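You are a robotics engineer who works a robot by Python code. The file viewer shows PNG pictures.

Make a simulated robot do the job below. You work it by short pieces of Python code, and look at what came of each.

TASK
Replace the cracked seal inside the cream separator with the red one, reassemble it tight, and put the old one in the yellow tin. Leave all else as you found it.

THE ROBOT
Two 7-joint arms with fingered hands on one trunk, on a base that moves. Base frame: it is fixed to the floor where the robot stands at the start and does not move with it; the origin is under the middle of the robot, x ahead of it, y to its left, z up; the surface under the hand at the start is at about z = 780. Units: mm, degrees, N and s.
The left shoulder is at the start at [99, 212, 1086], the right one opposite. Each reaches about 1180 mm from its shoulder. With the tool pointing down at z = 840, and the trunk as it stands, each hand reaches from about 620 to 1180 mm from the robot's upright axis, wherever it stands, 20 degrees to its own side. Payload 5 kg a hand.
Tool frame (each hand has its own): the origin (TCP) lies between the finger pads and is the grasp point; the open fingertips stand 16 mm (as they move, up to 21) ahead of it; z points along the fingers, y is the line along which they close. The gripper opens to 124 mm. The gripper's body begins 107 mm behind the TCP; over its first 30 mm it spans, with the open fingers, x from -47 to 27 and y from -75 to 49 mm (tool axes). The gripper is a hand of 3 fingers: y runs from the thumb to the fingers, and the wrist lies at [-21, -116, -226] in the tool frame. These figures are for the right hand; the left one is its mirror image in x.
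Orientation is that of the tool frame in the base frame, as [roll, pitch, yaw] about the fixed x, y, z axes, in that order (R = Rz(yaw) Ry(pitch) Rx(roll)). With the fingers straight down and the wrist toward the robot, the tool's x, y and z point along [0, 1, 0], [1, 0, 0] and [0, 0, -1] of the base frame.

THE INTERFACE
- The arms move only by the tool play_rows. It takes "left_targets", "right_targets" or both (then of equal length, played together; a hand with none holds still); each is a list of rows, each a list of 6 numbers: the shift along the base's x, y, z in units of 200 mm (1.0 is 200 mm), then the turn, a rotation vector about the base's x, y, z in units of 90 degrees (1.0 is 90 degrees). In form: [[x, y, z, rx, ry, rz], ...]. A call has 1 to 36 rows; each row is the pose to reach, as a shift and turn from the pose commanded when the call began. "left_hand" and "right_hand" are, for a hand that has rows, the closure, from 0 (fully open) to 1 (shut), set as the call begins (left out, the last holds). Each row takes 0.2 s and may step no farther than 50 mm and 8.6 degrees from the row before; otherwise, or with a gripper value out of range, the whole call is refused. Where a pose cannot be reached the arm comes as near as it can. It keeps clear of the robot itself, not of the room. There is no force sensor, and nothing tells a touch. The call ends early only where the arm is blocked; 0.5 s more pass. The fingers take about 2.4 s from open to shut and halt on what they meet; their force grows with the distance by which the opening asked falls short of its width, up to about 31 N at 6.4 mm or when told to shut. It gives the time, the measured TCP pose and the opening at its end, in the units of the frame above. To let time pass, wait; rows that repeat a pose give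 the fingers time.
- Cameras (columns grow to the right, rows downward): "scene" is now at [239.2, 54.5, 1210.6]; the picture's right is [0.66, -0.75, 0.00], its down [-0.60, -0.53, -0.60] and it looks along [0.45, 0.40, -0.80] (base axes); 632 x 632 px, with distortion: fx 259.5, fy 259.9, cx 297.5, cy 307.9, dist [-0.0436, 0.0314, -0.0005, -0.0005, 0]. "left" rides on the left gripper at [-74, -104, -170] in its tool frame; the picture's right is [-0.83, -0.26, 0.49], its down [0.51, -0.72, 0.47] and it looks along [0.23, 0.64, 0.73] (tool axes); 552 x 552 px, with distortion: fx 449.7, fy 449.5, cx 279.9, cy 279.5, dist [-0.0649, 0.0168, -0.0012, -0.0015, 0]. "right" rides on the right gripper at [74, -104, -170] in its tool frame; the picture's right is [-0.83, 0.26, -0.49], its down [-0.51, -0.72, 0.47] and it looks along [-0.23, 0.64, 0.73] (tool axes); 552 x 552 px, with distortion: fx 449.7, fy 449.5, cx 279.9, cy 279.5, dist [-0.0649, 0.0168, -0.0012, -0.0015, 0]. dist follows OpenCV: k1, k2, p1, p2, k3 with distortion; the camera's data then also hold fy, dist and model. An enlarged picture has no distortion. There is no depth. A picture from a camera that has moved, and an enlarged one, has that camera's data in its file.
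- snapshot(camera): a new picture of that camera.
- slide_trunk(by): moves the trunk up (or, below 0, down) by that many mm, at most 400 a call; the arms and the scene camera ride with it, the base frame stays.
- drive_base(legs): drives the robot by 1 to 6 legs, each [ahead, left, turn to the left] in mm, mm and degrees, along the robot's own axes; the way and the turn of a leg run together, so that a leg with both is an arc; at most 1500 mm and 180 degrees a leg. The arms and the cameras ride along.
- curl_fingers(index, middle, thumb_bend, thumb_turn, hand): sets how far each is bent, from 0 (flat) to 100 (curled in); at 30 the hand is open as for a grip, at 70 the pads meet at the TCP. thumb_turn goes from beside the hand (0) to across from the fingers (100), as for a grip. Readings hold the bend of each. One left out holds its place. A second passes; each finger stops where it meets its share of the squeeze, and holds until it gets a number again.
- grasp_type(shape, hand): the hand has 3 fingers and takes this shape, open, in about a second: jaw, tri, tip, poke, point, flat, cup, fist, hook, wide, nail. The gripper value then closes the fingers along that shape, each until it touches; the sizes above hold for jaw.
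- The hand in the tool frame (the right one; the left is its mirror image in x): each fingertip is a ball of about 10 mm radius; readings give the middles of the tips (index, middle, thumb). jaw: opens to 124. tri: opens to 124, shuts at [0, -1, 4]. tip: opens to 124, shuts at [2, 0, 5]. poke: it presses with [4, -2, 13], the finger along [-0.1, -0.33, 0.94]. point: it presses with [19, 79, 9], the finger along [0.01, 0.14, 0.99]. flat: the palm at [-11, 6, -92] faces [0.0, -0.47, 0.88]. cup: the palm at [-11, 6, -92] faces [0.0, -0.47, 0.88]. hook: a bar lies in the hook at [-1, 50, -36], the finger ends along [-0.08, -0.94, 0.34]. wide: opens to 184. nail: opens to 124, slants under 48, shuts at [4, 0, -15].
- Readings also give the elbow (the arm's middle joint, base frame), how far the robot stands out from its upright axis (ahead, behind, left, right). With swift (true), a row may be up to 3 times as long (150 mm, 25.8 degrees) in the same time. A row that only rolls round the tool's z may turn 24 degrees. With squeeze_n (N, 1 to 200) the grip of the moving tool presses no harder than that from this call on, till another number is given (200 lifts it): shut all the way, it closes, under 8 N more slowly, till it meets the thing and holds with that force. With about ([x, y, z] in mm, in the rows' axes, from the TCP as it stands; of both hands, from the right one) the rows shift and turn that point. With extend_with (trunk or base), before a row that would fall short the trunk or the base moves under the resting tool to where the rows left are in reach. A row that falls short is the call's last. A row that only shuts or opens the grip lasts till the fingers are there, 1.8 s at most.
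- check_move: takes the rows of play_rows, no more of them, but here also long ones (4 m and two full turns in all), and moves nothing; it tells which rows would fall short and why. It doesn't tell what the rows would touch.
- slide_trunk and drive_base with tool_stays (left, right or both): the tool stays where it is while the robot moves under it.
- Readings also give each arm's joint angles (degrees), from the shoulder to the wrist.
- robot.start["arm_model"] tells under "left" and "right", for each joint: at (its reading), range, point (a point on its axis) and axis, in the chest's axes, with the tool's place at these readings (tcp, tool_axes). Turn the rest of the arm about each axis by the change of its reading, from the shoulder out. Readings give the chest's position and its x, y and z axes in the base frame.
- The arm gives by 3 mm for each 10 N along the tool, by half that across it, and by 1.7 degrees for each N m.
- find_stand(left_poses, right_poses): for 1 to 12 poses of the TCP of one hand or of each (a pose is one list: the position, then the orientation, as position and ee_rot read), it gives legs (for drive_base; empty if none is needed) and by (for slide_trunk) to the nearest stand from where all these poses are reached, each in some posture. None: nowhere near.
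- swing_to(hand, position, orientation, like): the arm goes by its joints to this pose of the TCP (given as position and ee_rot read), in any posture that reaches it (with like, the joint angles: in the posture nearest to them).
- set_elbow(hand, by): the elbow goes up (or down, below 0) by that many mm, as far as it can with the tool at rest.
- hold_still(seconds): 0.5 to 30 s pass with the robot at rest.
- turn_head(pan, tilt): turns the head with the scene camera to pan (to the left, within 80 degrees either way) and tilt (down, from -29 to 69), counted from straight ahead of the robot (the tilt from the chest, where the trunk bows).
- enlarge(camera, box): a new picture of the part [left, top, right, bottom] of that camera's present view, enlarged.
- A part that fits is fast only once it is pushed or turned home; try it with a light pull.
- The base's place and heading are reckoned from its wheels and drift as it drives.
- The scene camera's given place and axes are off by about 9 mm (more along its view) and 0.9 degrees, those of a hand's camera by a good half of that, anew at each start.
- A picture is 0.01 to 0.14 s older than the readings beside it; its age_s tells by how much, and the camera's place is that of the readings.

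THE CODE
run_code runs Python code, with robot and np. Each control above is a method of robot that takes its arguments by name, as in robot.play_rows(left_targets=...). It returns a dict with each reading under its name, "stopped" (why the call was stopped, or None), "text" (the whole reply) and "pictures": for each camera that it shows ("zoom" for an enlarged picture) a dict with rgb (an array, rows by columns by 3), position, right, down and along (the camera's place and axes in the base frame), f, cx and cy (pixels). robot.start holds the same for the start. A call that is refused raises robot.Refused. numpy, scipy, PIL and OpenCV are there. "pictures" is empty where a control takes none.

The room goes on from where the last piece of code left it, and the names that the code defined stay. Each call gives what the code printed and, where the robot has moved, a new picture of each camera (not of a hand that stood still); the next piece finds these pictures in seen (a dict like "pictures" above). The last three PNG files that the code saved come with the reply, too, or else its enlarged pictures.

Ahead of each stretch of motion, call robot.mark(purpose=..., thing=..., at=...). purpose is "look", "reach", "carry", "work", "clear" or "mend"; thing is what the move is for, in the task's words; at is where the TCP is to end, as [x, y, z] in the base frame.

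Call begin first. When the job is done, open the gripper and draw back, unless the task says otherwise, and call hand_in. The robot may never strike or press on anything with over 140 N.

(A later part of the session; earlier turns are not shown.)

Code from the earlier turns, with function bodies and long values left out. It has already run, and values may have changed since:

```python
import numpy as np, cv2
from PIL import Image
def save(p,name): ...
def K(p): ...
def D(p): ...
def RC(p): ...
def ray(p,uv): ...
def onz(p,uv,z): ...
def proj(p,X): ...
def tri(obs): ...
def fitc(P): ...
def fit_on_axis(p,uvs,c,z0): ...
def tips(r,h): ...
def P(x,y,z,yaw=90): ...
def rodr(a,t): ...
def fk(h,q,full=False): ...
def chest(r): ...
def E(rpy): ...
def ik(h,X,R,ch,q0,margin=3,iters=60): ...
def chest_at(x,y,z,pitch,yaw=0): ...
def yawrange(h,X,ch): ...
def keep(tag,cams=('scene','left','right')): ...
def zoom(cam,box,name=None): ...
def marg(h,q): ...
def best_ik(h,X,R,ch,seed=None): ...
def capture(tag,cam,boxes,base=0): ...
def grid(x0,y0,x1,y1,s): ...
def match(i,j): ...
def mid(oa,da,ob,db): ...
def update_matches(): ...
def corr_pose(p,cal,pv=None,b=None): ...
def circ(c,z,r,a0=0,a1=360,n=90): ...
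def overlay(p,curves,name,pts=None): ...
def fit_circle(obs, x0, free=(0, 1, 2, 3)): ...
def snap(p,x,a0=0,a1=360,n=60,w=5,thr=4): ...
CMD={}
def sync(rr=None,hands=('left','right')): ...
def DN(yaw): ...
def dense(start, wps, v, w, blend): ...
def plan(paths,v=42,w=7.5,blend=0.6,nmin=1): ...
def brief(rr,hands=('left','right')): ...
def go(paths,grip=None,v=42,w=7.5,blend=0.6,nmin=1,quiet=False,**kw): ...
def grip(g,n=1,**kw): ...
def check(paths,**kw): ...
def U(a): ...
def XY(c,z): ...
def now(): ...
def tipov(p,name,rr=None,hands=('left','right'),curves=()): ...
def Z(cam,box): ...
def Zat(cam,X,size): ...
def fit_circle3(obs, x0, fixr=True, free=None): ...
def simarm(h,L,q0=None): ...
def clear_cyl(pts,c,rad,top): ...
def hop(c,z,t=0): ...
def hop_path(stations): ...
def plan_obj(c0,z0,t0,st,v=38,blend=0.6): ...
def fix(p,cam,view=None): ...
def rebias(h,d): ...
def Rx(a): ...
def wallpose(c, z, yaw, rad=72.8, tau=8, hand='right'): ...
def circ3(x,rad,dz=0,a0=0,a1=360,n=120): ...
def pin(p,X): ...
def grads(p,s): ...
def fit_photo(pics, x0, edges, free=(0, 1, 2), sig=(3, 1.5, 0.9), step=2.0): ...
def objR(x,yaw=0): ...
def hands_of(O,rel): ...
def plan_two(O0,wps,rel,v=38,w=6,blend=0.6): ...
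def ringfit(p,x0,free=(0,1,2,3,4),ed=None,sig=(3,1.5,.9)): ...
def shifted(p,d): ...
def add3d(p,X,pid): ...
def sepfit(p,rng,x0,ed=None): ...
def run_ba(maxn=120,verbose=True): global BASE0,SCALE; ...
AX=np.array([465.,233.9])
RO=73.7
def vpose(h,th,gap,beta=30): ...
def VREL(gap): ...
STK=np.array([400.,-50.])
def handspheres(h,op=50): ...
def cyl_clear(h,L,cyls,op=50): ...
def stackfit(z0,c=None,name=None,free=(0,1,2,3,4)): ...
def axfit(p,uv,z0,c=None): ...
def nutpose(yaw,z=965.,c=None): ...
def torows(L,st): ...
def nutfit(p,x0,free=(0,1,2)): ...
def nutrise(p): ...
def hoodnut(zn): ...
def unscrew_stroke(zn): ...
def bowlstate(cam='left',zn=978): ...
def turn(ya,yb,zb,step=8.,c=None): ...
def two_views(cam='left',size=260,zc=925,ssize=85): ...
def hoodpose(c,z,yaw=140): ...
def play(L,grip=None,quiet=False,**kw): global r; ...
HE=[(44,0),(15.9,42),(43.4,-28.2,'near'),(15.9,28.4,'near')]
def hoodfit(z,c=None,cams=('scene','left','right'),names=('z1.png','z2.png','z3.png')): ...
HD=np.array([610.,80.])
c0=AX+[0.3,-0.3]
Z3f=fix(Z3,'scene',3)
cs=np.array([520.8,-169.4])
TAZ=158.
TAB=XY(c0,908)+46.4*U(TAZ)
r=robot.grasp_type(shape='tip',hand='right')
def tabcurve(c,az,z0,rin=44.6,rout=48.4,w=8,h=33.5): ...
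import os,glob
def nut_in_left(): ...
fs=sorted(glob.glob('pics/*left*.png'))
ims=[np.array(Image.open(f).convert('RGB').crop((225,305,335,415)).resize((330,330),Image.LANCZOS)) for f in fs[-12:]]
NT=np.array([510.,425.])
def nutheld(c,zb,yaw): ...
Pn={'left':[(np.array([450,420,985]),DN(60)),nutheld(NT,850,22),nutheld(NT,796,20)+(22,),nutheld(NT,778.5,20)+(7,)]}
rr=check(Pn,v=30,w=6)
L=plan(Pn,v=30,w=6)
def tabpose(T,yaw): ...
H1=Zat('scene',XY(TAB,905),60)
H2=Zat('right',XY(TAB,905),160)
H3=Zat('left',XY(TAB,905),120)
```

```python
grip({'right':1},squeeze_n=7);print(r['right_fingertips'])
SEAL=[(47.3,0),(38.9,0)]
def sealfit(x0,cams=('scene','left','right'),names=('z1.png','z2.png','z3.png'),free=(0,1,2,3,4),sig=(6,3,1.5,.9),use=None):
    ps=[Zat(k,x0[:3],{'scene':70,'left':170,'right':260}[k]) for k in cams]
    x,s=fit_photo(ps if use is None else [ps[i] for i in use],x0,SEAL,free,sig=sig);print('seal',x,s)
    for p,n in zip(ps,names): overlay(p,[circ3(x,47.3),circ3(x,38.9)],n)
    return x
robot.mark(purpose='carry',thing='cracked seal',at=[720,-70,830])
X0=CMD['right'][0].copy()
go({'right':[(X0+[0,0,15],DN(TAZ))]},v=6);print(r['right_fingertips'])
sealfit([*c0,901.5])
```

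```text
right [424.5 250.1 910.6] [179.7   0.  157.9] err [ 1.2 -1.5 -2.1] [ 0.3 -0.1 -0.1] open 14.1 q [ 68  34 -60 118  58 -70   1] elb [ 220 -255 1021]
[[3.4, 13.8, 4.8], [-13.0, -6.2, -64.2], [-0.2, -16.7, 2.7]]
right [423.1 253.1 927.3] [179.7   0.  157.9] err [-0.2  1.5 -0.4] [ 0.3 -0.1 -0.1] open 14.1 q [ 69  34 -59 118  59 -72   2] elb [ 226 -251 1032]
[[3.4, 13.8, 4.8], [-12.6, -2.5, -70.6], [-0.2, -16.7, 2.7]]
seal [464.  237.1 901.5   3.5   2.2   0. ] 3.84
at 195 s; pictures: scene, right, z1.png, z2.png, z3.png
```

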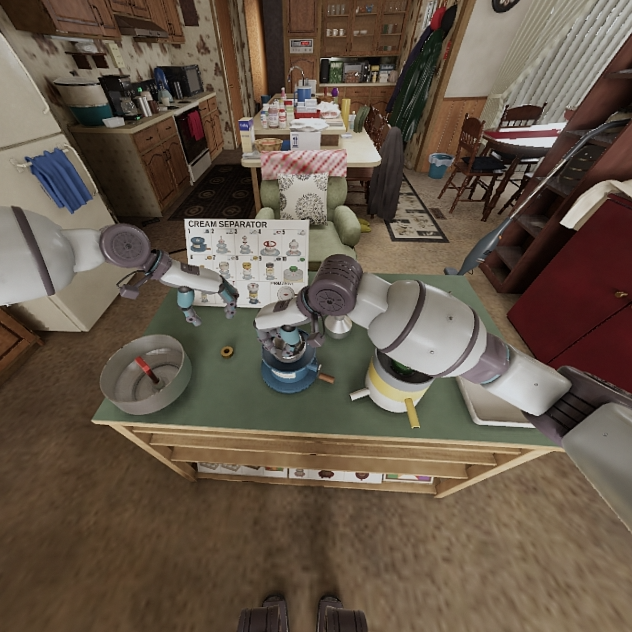

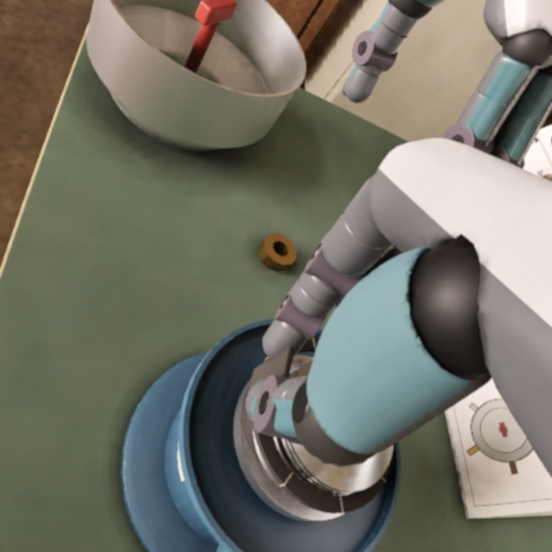

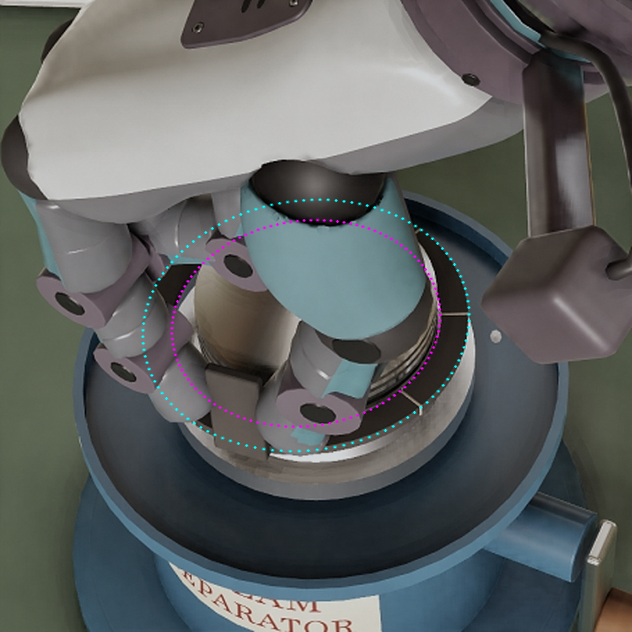

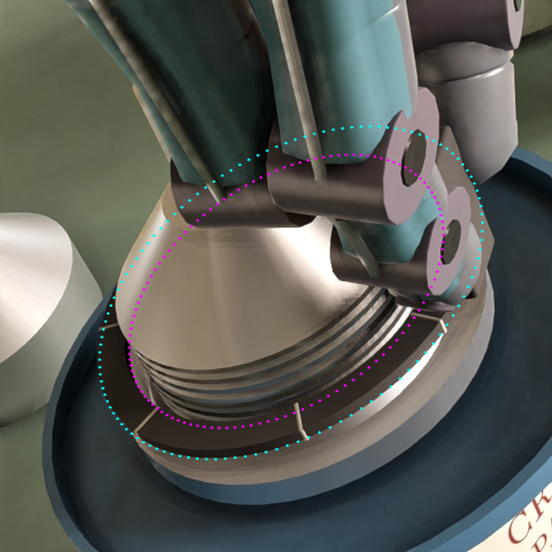

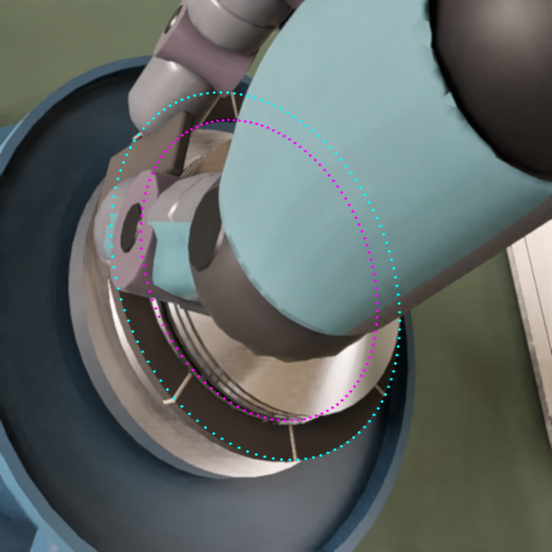

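```python
TIN=np.array([745.,-91.]);yt=130
Tt=XY(TIN,0)+46.4*U(yt+4)
Pp={'right':[(X0+[0.5,-2,30],DN(TAZ),12),(X0+[0.5,-2,112],DN(TAZ),22),(np.array([560,120,1010]),DN(146)),(XY(Tt,900),DN(yt)),(XY(Tt,830),DN(yt),25)]}
rr=check(Pp,v=36)
if 'every row' in rr['text']:
    go(Pp,v=36);print(r['right_fingertips'])
    sealfit([*TIN,802,3,1],cams=('scene','right'),sig=(10,6,3,1.5))
    save(Zat('scene',XY(AX,915),64),'z3.png')
```

```text
22 rows: every row is in reach
right fingertips at the last pose, as now bent (base frame): [[722.0, -46.0, 825.0], [719.0, -70.0, 901.0], [700.0, -68.0, 827.0]]
right [714.3 -56.8 828.3] [179.7  -0.2 130. ] err [ 1.5  0.8 -1.7] [ 0.3 -0.1 -0. ] open 13.1 q [ 70  38 -48  73  69 -57 -21] elb [ 215 -290 1058]
[[3.4, 13.8, 4.8], [-12.6, -2.5, -70.6], [1.3, -18.0, 3.7]]
seal [740.8 -91.2 798.8   2.4  -0.5   0. ] 2.638
at 200 s; pictures: scene, right, z1.png, z2.png, z3.png
```

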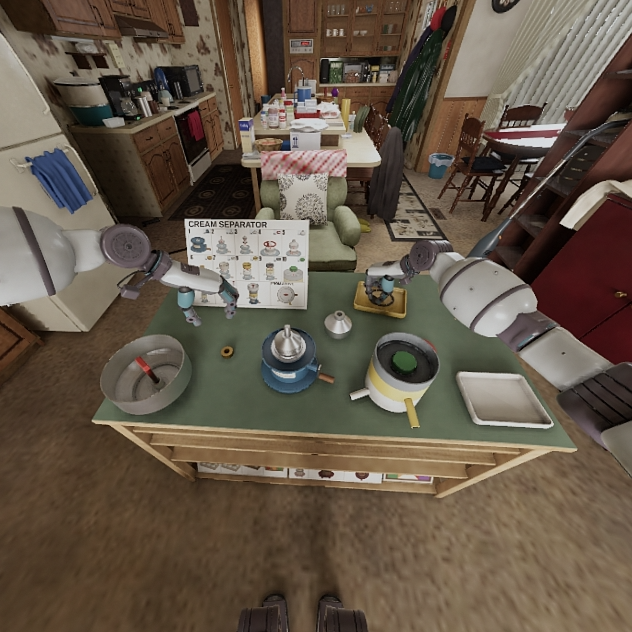

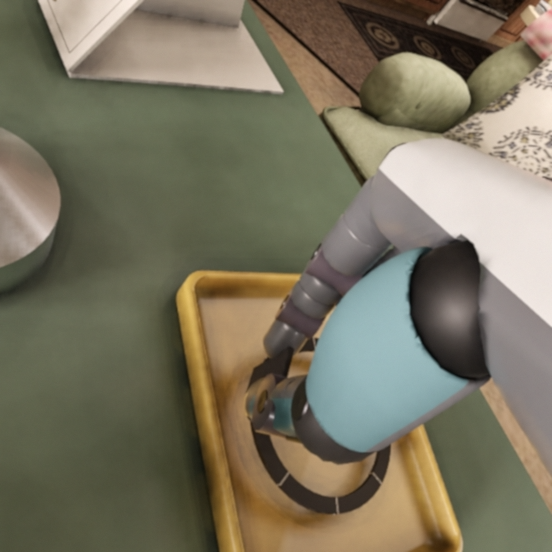

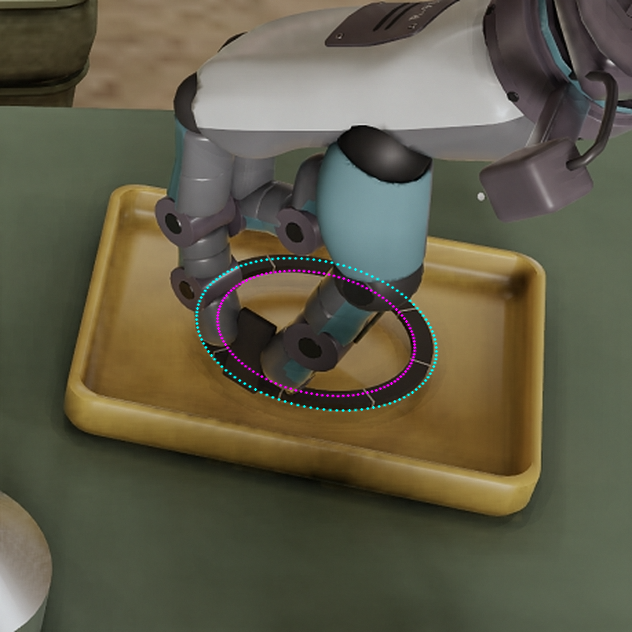

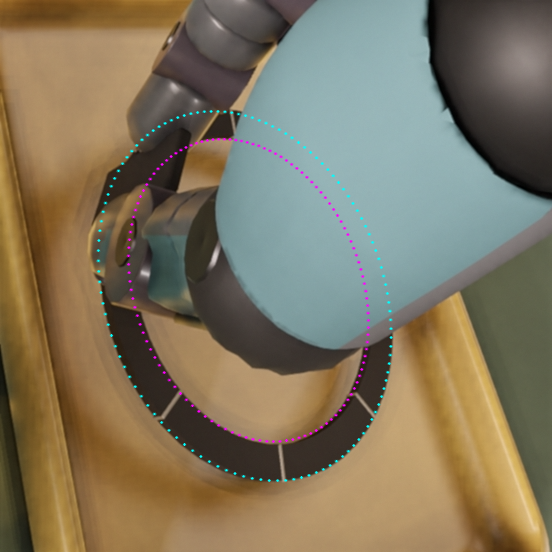

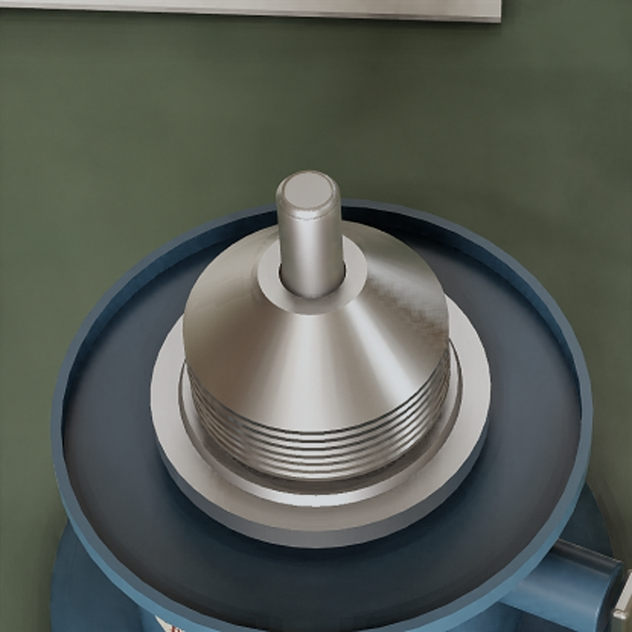

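```python
go({'right':[(CMD['right'][0]+[0,0,-12.5],DN(yt))]},v=6)
robot.mark(purpose='clear',thing='cracked seal',at=list(map(float,XY(Tt,880))))
grip({'right':0.68},quiet=True)
RAZ=101.;RT=XY(cs,804.5)+46.4*U(RAZ)
Pp={'right':[(XY(Tt,870),DN(yt),25),(np.array([600,-115,890]),DN(112)),tabpose(RT+[6,-2,45],RAZ)]}
L=plan(Pp,v=36);print(cyl_clear('right',L['right']+[tabpose(RT,RAZ)],[(STK,RO,778,931),(HD,45,780,852)],op=38))
rr=check(Pp,v=36)
if 'every row' in rr['text']:
    robot.mark(purpose='reach',thing='red seal',at=list(map(float,tabpose(RT,RAZ)[0])))
    play(L)
    H2=Zat('right',XY(cs,790),300)
    for z in (783.5,):
        x,s=fit_photo([H2],[*cs,z],SEAL,(0,1),sig=(8,4,2,1));print(x,s)
    xs_,s=fit_photo([H2,Z3f],[*cs,783.5],SEAL,(0,1,2),sig=(6,3,1.5));print(xs_,s)
    overlay(H2,[circ3(x,47.3),circ3(x,38.9),tabcurve(x[:2],RAZ,780)],'z1.png');overlay(Z3f,[circ3(xs_,47.3),circ3(xs_,38.9),tabcurve(xs_[:2],RAZ,xs_[2]-3.5)],'z2.png')
    save(Zat('scene',XY(TIN,790),70),'z3.png')
```

```text
right [713.6 -58.4 818.2] [179.7  -0.1 130. ] err [ 0.8 -0.8  0.7] [ 0.3 -0.2 -0. ] open 13.0 q [ 70  38 -48  72  69 -56 -22] elb [ 218 -287 1054]
[99, 109, 108, 105, 101, 96, 69, 43, 24, 18, 13]
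10 rows: every row is in reach
right fingertips at the last pose, as now bent (base frame): [[547.0, -120.0, 850.0], [516.0, -139.0, 911.0], [489.0, -132.0, 850.0]]
right [ 516.3 -125.4  855.4] [179.7  -0.1 100.8] err [-2.8  0.9  1.2] [ 0.2 -0.3 -0.2] open 38.5 q [ 50  62 -43 114  44 -58  35] elb [  44 -426 1099]
[ 523.1 -171.5  783.5    0.     0.     0. ] 1.021
[ 522.7 -170.8  781.5    0.     0.     0. ] 2.551
at 206 s; pictures: scene, right, z1.png, z2.png, z3.png
```

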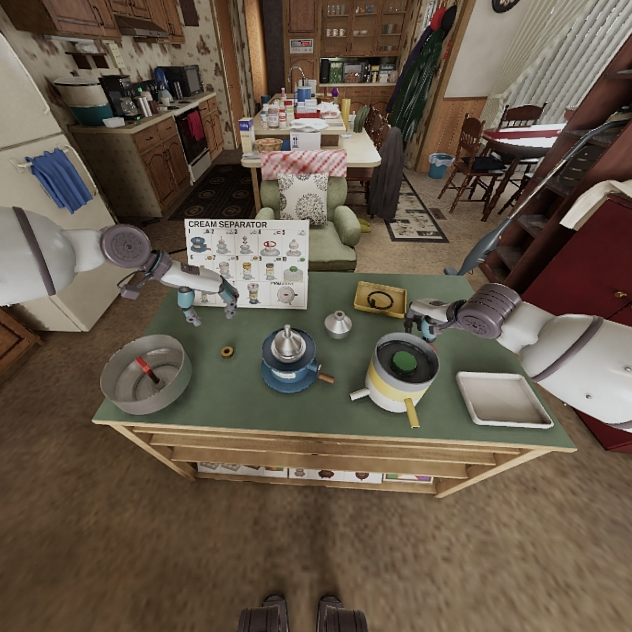

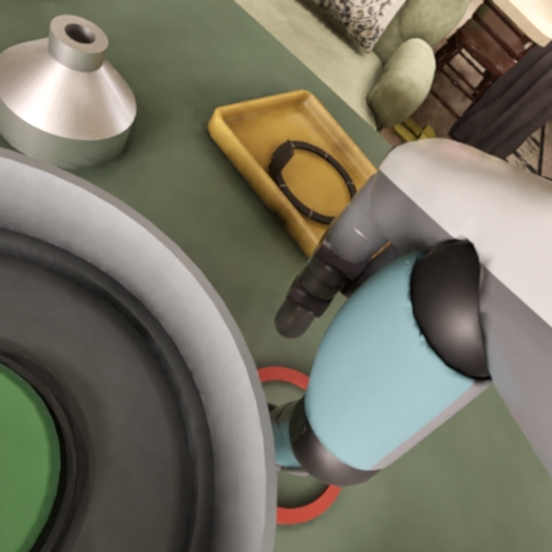

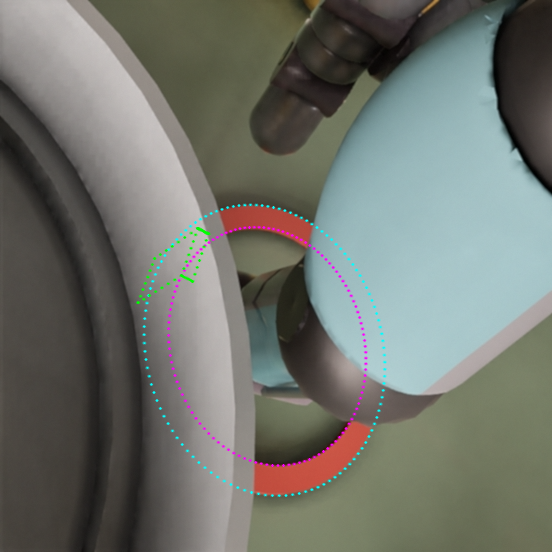

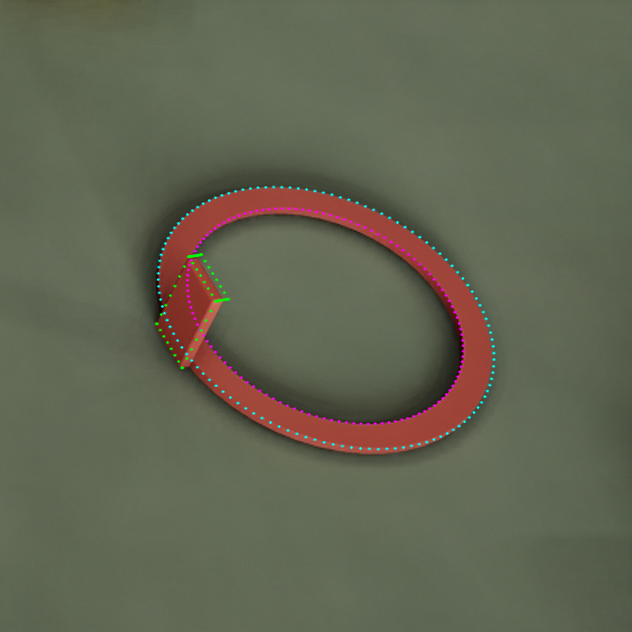

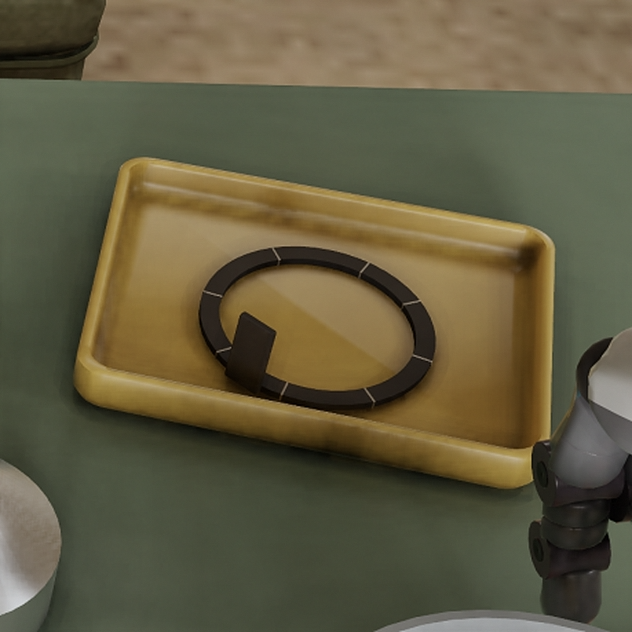

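```python
cs=np.array([522.9,-171.2]);RAZ=101.3
def tabpose(T,yaw):
    R=DN(yaw);return (np.array(T,float)-R@np.array([2.0,-1.2,4.2]),R)
RT=XY(cs,804)+46.7*U(RAZ)
go({'right':[tabpose(RT,RAZ)]},v=13)
print(tips(r,'right'),RT)
grip({'right':1},squeeze_n=7);print(r['right_fingertips'])
robot.mark(purpose='carry',thing='red seal',at=list(map(float,TAB)))
go({'right':[tabpose(RT+[8,-2,22],RAZ)]},v=8);print(r['right_fingertips'])
H2=Z('right',[200,280,472,552]);save(H2,'z1.png');save(Zat('scene',RT,70),'z2.png')
```

```text
right [ 514.8 -127.7  810.2] [180.   -0.2 101.4] err [-0.5 -0.6  2. ] [0.2 0.  0.1] open 38.5 q [ 48  61 -44 110  41 -54  34] elb [  41 -420 1080]
[[ 542.9 -121.3  804.4]
 [ 511.3 -141.1  867.6]
 [ 484.9 -134.2  806.5]] [ 513.7 -125.4  804. ]
right [ 514.7 -127.7  810.5] [179.9  -0.2 101.4] err [-0.6 -0.6  2.3] [ 0.2 -0.1  0.1] open 12.9 q [ 48  61 -44 110  41 -54  34] elb [  43 -420 1082]
[[3.3, 12.2, 4.6], [-10.9, -4.1, -63.8], [-0.8, -18.2, 3.9]]
right [ 523.7 -128.   830.5] [179.9  -0.2 101.4] err [0.4 1.1 0.3] [ 0.2 -0.1  0.1] open 11.5 q [ 49  61 -43 110  43 -56  33] elb [  48 -420 1083]
[[3.3, 12.2, 4.6], [-12.2, -4.4, -70.3], [-0.8, -18.2, 3.9]]
at 211 s; pictures: scene, right, z1.png, z2.png
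```

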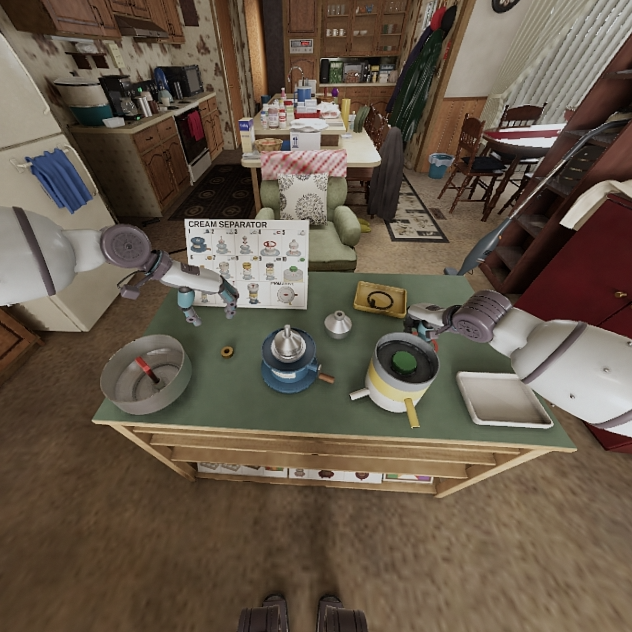

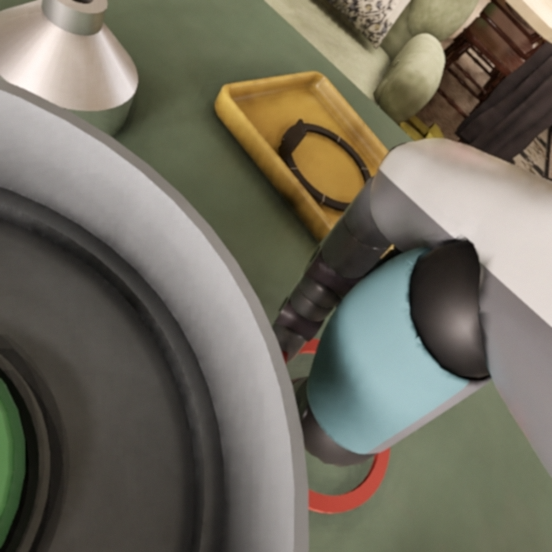

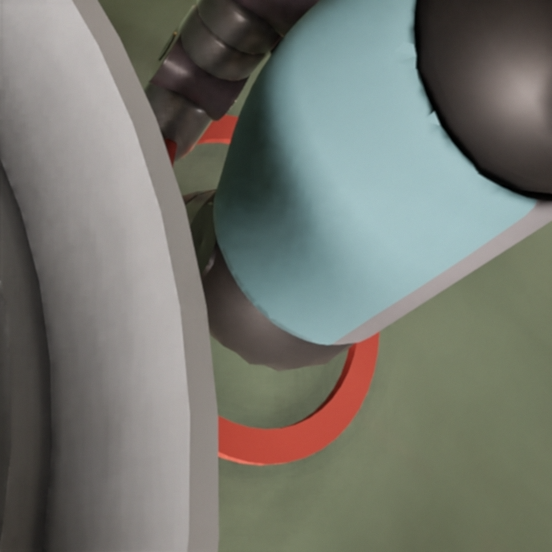

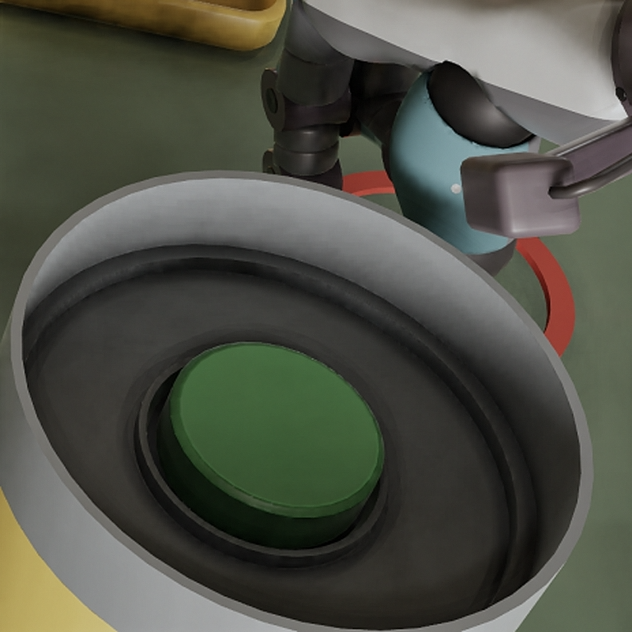

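```python
SOFF=np.array([-43.6,-1.,27.5])
def sealpose(c,z,R): return (XY(c,z)-R@SOFF,R)
Pp={'right':[(np.array([540,-132,900]),DN(RAZ),30),(np.array([535,-70,1000]),DN(115)),(np.array([470,130,1030]),DN(145)),sealpose(c0,998,DN(TAZ)),sealpose(c0,930,DN(TAZ))+(20,)]}
L=plan(Pp,v=36)
print(cyl_clear('right',L['right'],[(STK,RO,778,931)],op=14))
print([np.round(X+R@SOFF-XY(c0,0)).astype(int).tolist() for X,R in L['right'][-10:]])
rr=check(Pp,v=36)
if 'every row' in rr['text']:
    play(L);print(r['right_fingertips'])
    xs=sealfit([*c0,930,2,0],sig=(8,4,2,1))
```

```text
[26, 31, 36, 42, 42, 56, 66, 69, 73, 81, 94, 111, 128, 146, 168, 191, 200, 195, 188, 183, 181]
[[47, -160, 998], [38, -125, 1001], [28, -89, 1001], [17, -54, 1000], [7, -21, 998], [1, -3, 988], [0, 0, 970], [0, 0, 950], [0, 0, 935], [0, 0, 930]]
21 rows: every row is in reach
right fingertips at the last pose, as now bent (base frame): [[427.0, 264.0, 953.0], [435.0, 243.0, 1028.0], [419.0, 234.0, 955.0]]
right [426.7 252.3 957. ] [179.8  -0.2 158.1] err [ 1.5  1.4 -0.5] [0.3 0.1 0.1] open 11.4 q [ 71  33 -58 119  61 -74   3] elb [ 236 -251 1040]
[[3.3, 12.2, 4.6], [-12.2, -4.4, -70.3], [-0.8, -18.2, 3.9]]
seal [466.6 236.9 923.7   4.5   0.4   0. ] 3.65
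at 216 s; pictures: scene, right, z1.png, z2.png, z3.png
```

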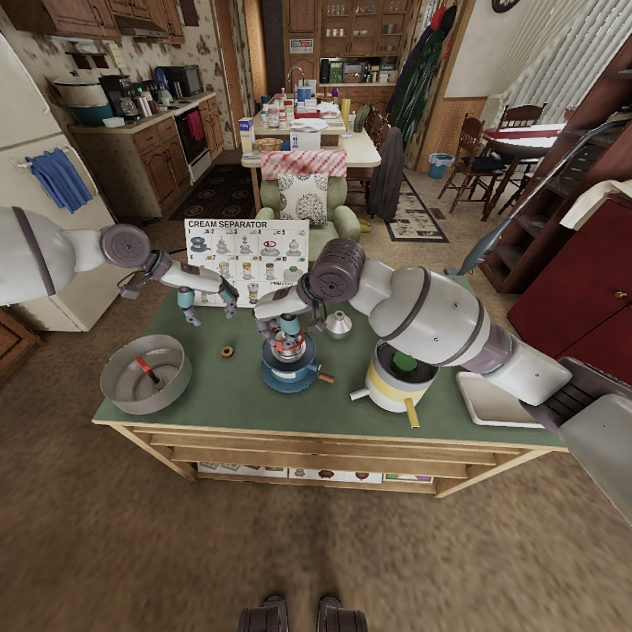

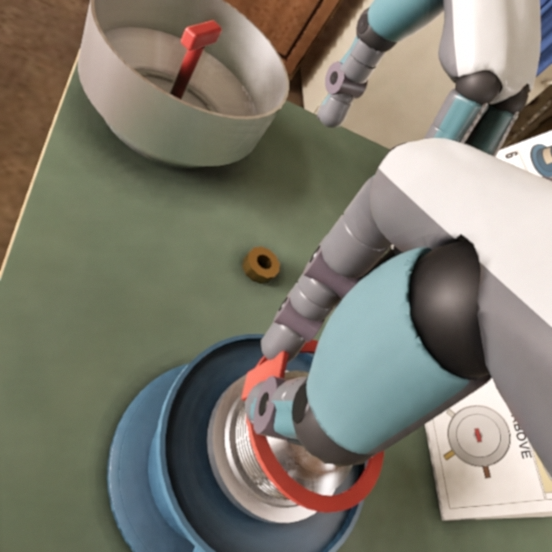

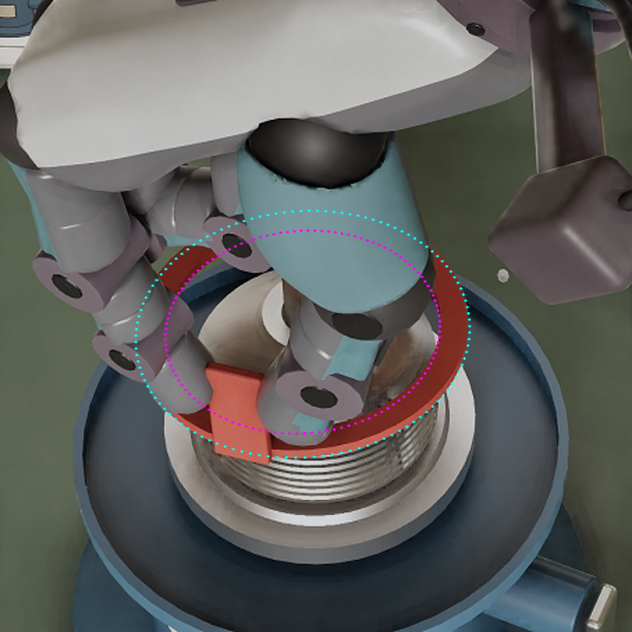

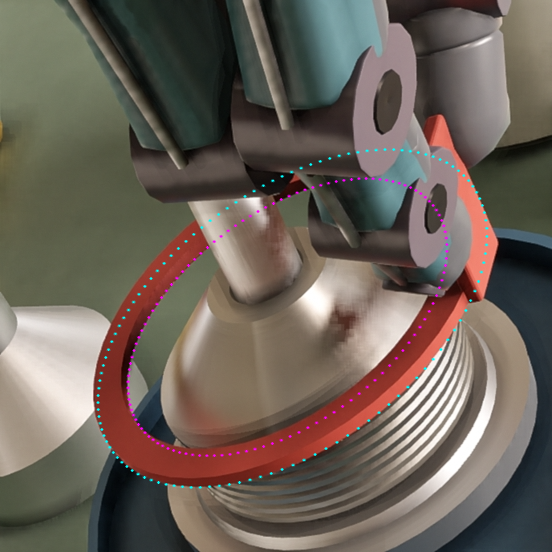

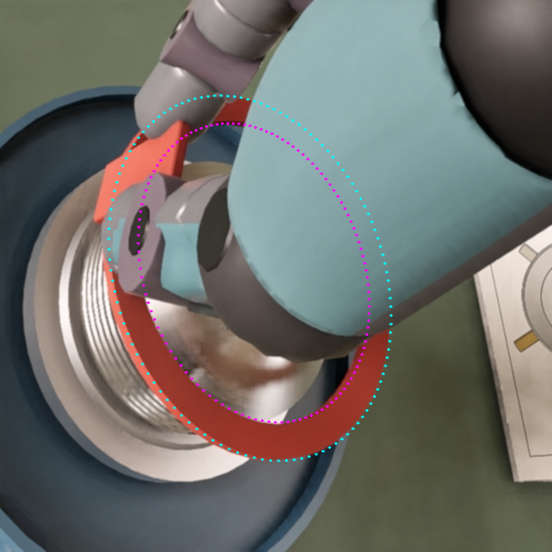

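```python
BOWL=[(46.5,0),(46.5,-6.9,'near'),(73.9,-8.5),(70.6,-8.5)]
B0=XY(c0,883.5)
def reg(cams,center,sizes,model=None,x0=None):
    model=model or BOWL;x0=B0 if x0 is None else x0;out=[]
    for k in cams:
        p=Zat(k,center,sizes[k]);best=None
        for d in ([0,0,0],[2,0,0],[-2,0,0],[0,2,0],[0,-2,0]):
            x,s=fit_photo([p],x0+d,model,(0,1),sig=(2,1))
            if best is None or s>best[1]:best=(x,s)
        x,s=best;print(k,'reg',x[:3]-x0,s);out.append(shifted(p,x0-x[:3]))
    return out
SEAL2=[(47.3,0),(38.9,0),(47.3,-3.5,'near'),(38.9,-3.5,'far')]
def sealfit2(x0,free=(0,1,2,3,4)):
    ps=reg(('scene','left','right'),XY(c0,(x0[2]+883)/2),{'scene':75,'left':200,'right':300});best=None
    for dz in(0,2,-2):
        x,s=fit_photo(ps,np.array(x0,float)+[0,0,dz,0,0],SEAL2,free,sig=(3,1.5,.9))
        if best is None or s>best[1]:best=(x,s)
    x,s=best;print('seal',x,s,'offset',x[:2]-c0)
    for p,n in zip(ps,('z1.png','z2.png','z3.png')): overlay(p,[circ3(x,47.3),circ3(x,38.9),circ3([*B0,0,0],46.5)],n)
    return x
xs=sealfit2([466,236,926,3,0])
```

```text
scene reg [0.1 0.2 0. ] 2.91
left reg [0.7 0.5 0. ] 2.615
right reg [-1.4  0.   0. ] 2.403
seal [465.6 236.9 927.6   5.1   0.6   0. ] 5.63 offset [0.3 3.3]
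at 216 s; pictures: z1.png, z2.png, z3.png
```

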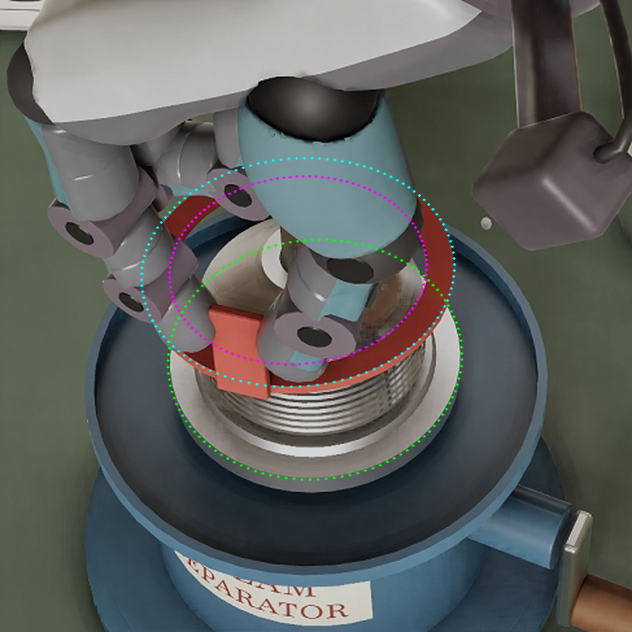

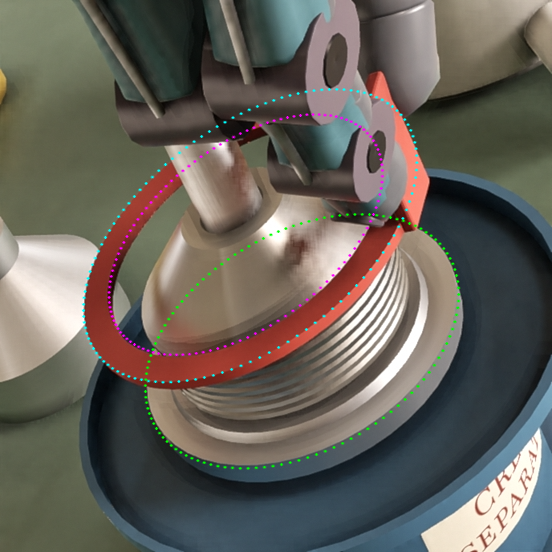

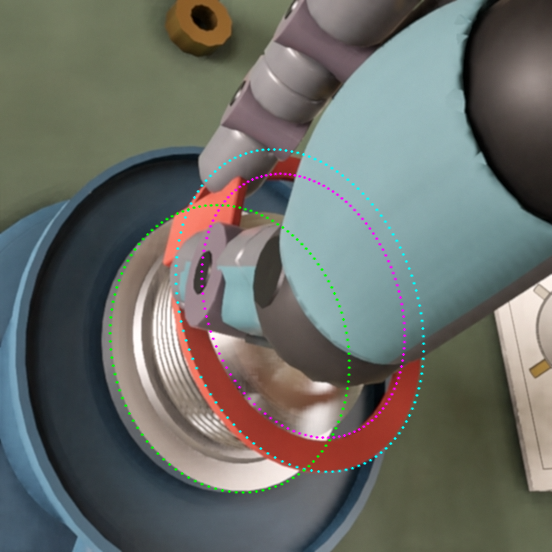

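```python
def retarget(h,x,target):
    # rigid move that takes the held thing from pose x to level at target
    Rc=objR(x).T;X,R=CMD[h];return (np.array(target,float)+Rc@(X-x[:3]),Rc@R)
p1=retarget('right',xs,XY(c0,922));p2=(p1[0]+[0,0,-26],p1[1])
go({'right':[p1,p2]},v=8,w=3)
xs=sealfit2([*c0,896,0,0])
```

```text
right [423.4 247.4 923.2] [177.5   4.3 157.9] err [1.  0.1 0.8] [0.1 0.1 0. ] open 11.5 q [ 67  35 -59 121  54 -69   2] elb [ 213 -261 1020]
scene reg [0.  0.2 0. ] 2.549
left reg [0.6 0.3 0. ] 2.979
right reg [ 0.3 -1.1  0. ] 2.398
seal [465.1 231.9 896.7  -0.3  -0.9   0. ] 5.603 offset [-0.2 -1.7]
at 218 s; pictures: scene, right, z1.png, z2.png, z3.png
```

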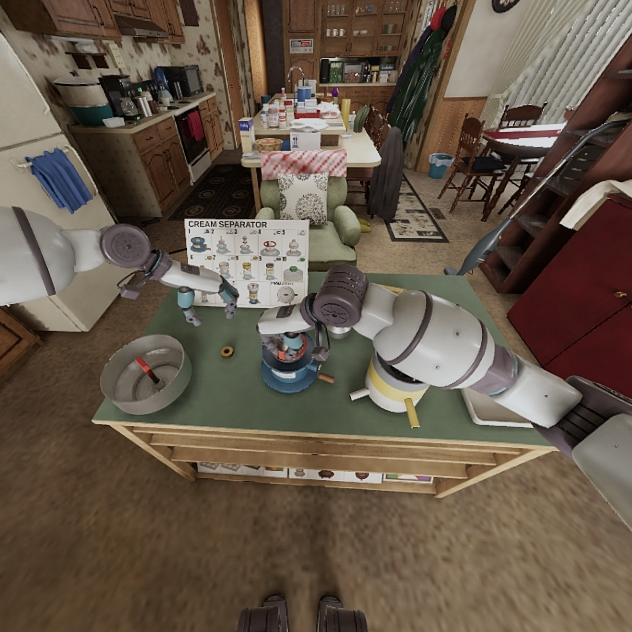

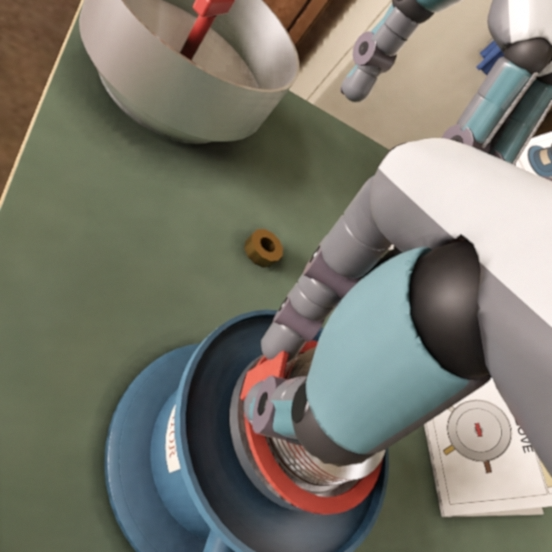

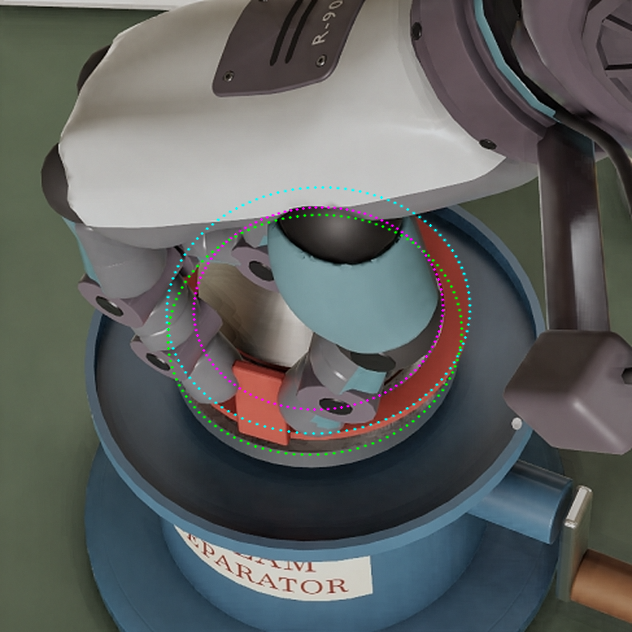

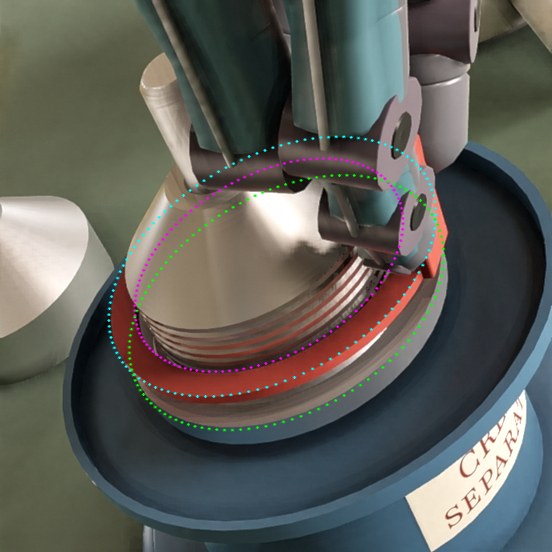

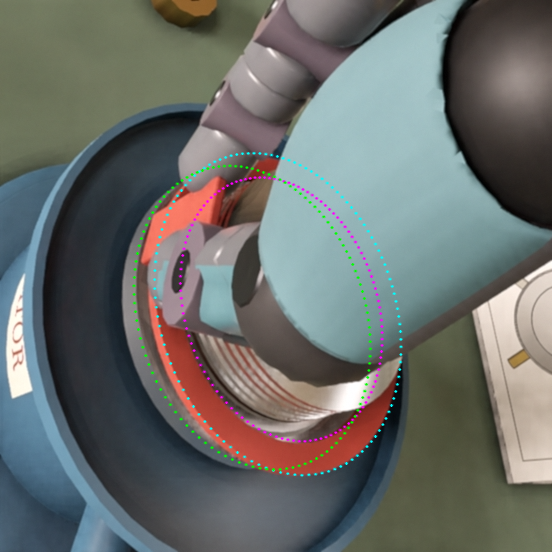

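```python
X,R=CMD['right']
go({'right':[(X+[0.2,1.5,-2.5],R),(X+[0.2,1.5,-11.2],R)]},v=3.5)
xs=sealfit2([*c0,887,0,0])
```

```text
right [422.1 249.  912.4] [177.4   4.3 157.9] err [-0.5  0.2  1.2] [0.2 0.1 0. ] open 11.5 q [ 66  35 -59 120  53 -68   1] elb [ 208 -263 1014]
scene reg [-0.3  0.1  0. ] 2.315
left reg [0.5 0.4 0. ] 2.85
right reg [-0.8 -0.6  0. ] 2.188
seal [463.  233.1 886.7  -2.    1.7   0. ] 4.846 offset [-2.3 -0.5]
at 219 s; pictures: scene, right, z1.png, z2.png, z3.png
```

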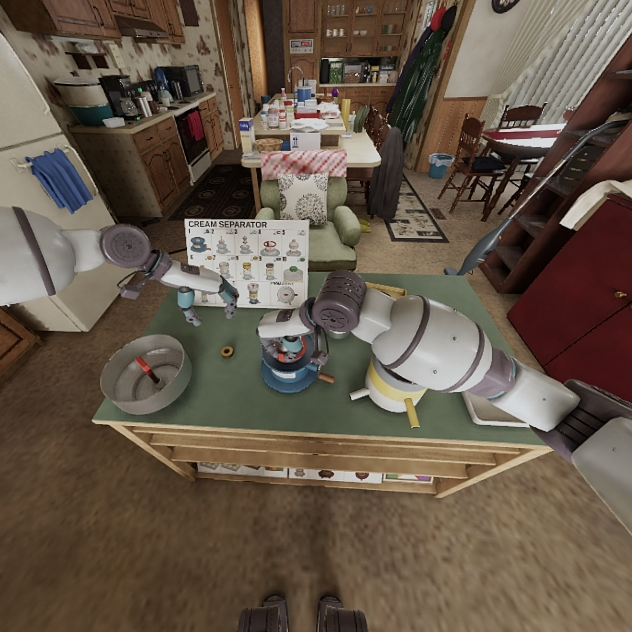

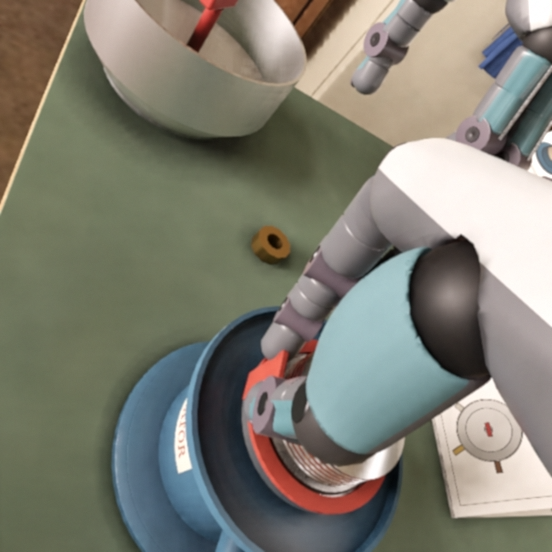

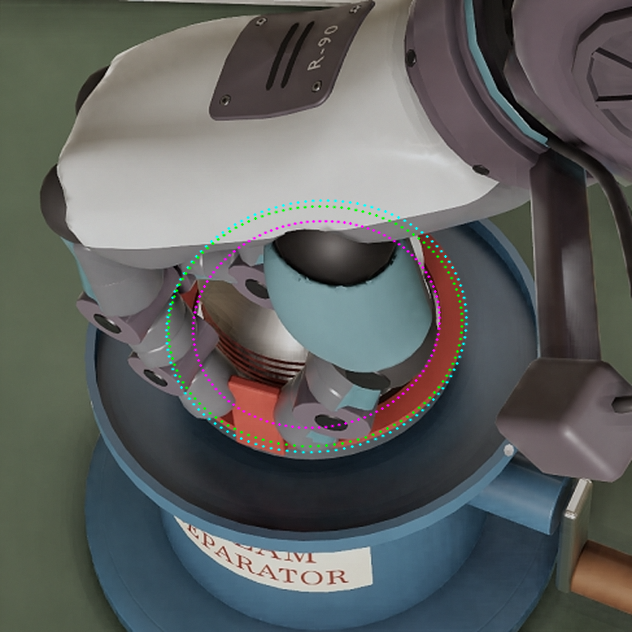

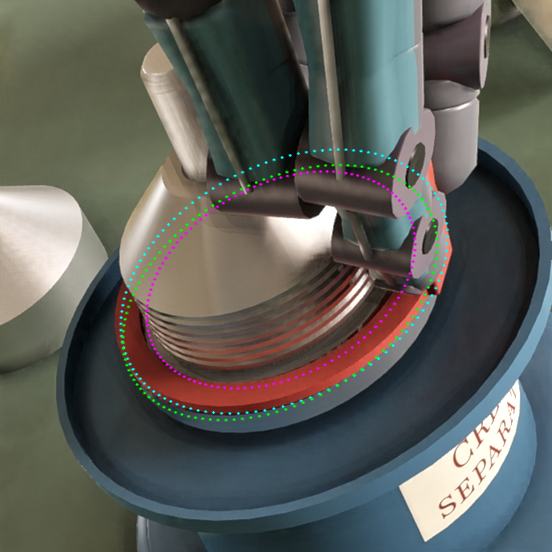

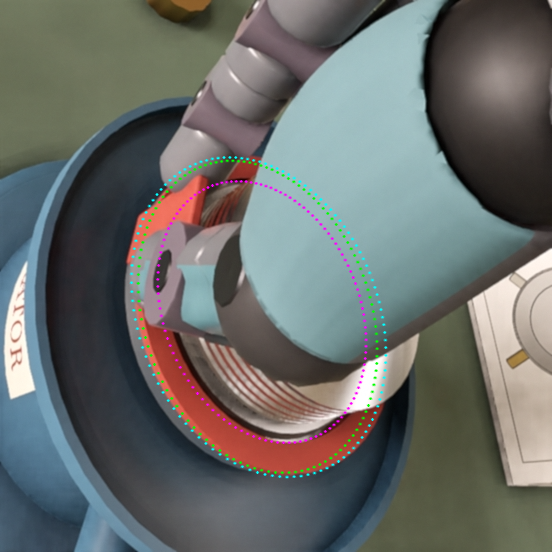

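```python
save(Zat('left',XY(c0,885)+30*U(45),95),'z1.png');save(Zat('right',XY(c0,885)+30*U(250),150),'z2.png');save(Zat('scene',XY(c0,885),46),'z3.png')
```

```text
at 219 s; pictures: z1.png, z2.png, z3.png
```

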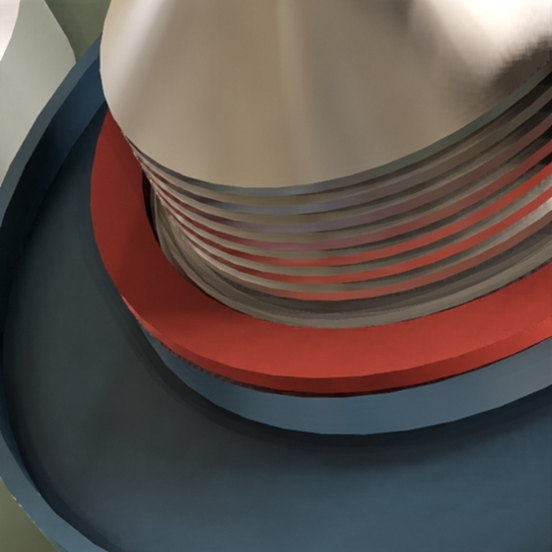

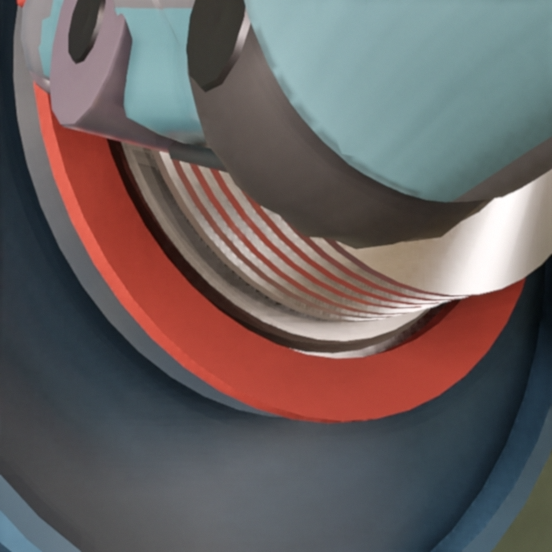

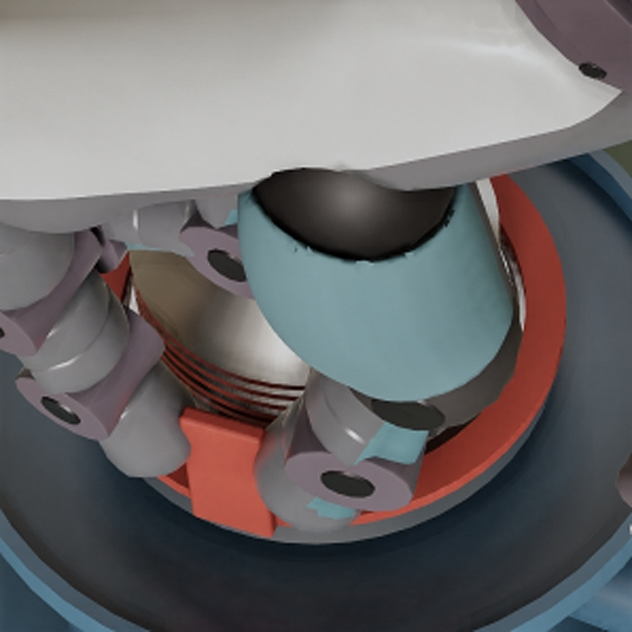

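```python
X,R=CMD['right']
go({'right':[(X+[0.9,0.6,0],R)]},v=3,blend=0,quiet=True)
robot.mark(purpose='clear',thing='red seal',at=list(map(float,X+[0,0,90])))
grip({'right':0.68},quiet=True)
robot.mark(purpose='reach',thing='bowl hood',at=list(map(float,hoodpose(HD,844)[0])))
go({'right':[(X+[-3,1,50],R,22),(np.array([450,215,1015]),DN(152)),(np.array([570,115,990]),DN(143)),hoodpose(HD,905)]},grip={'right':0.5},quiet=True)
r=robot.grasp_type(shape='jaw',hand='right')
D1=Zat('scene',XY(AX,905),56);save(D1,'z1.png')
D2=Zat('left',XY(AX,900),170);save(D2,'z2.png')
H1=Zat('scene',XY(HD,815),50);H2=Zat('right',XY(HD,815),260);H3=Zat('left',XY(HD,815),100)
for ps in ([H1],[H2],[H3]): print(fit_photo(ps,[612,80,808],HE,(0,1),sig=(6,3,1.5,.9)))
xh,s=fit_photo([H1,H2,H3],[612,80,808],HE,(0,1,2),sig=(6,3,1.5,.9));print(xh);overlay(H2,[circ3(xh,44),circ3(xh,15.9,42)],'z3.png')
```

```text
(array([612.4,  78.7, 808. ,   0. ,   0. ,   0. ]), np.float64(3.097))
(array([612.2,  78.5, 808. ,   0. ,   0. ,   0. ]), np.float64(3.029))
(array([613.5,  78.7, 808. ,   0. ,   0. ,   0. ]), np.float64(2.909))
[612.4  78.6 807.9   0.    0.    0. ]
at 225 s; pictures: scene, right, z1.png, z2.png, z3.png
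```

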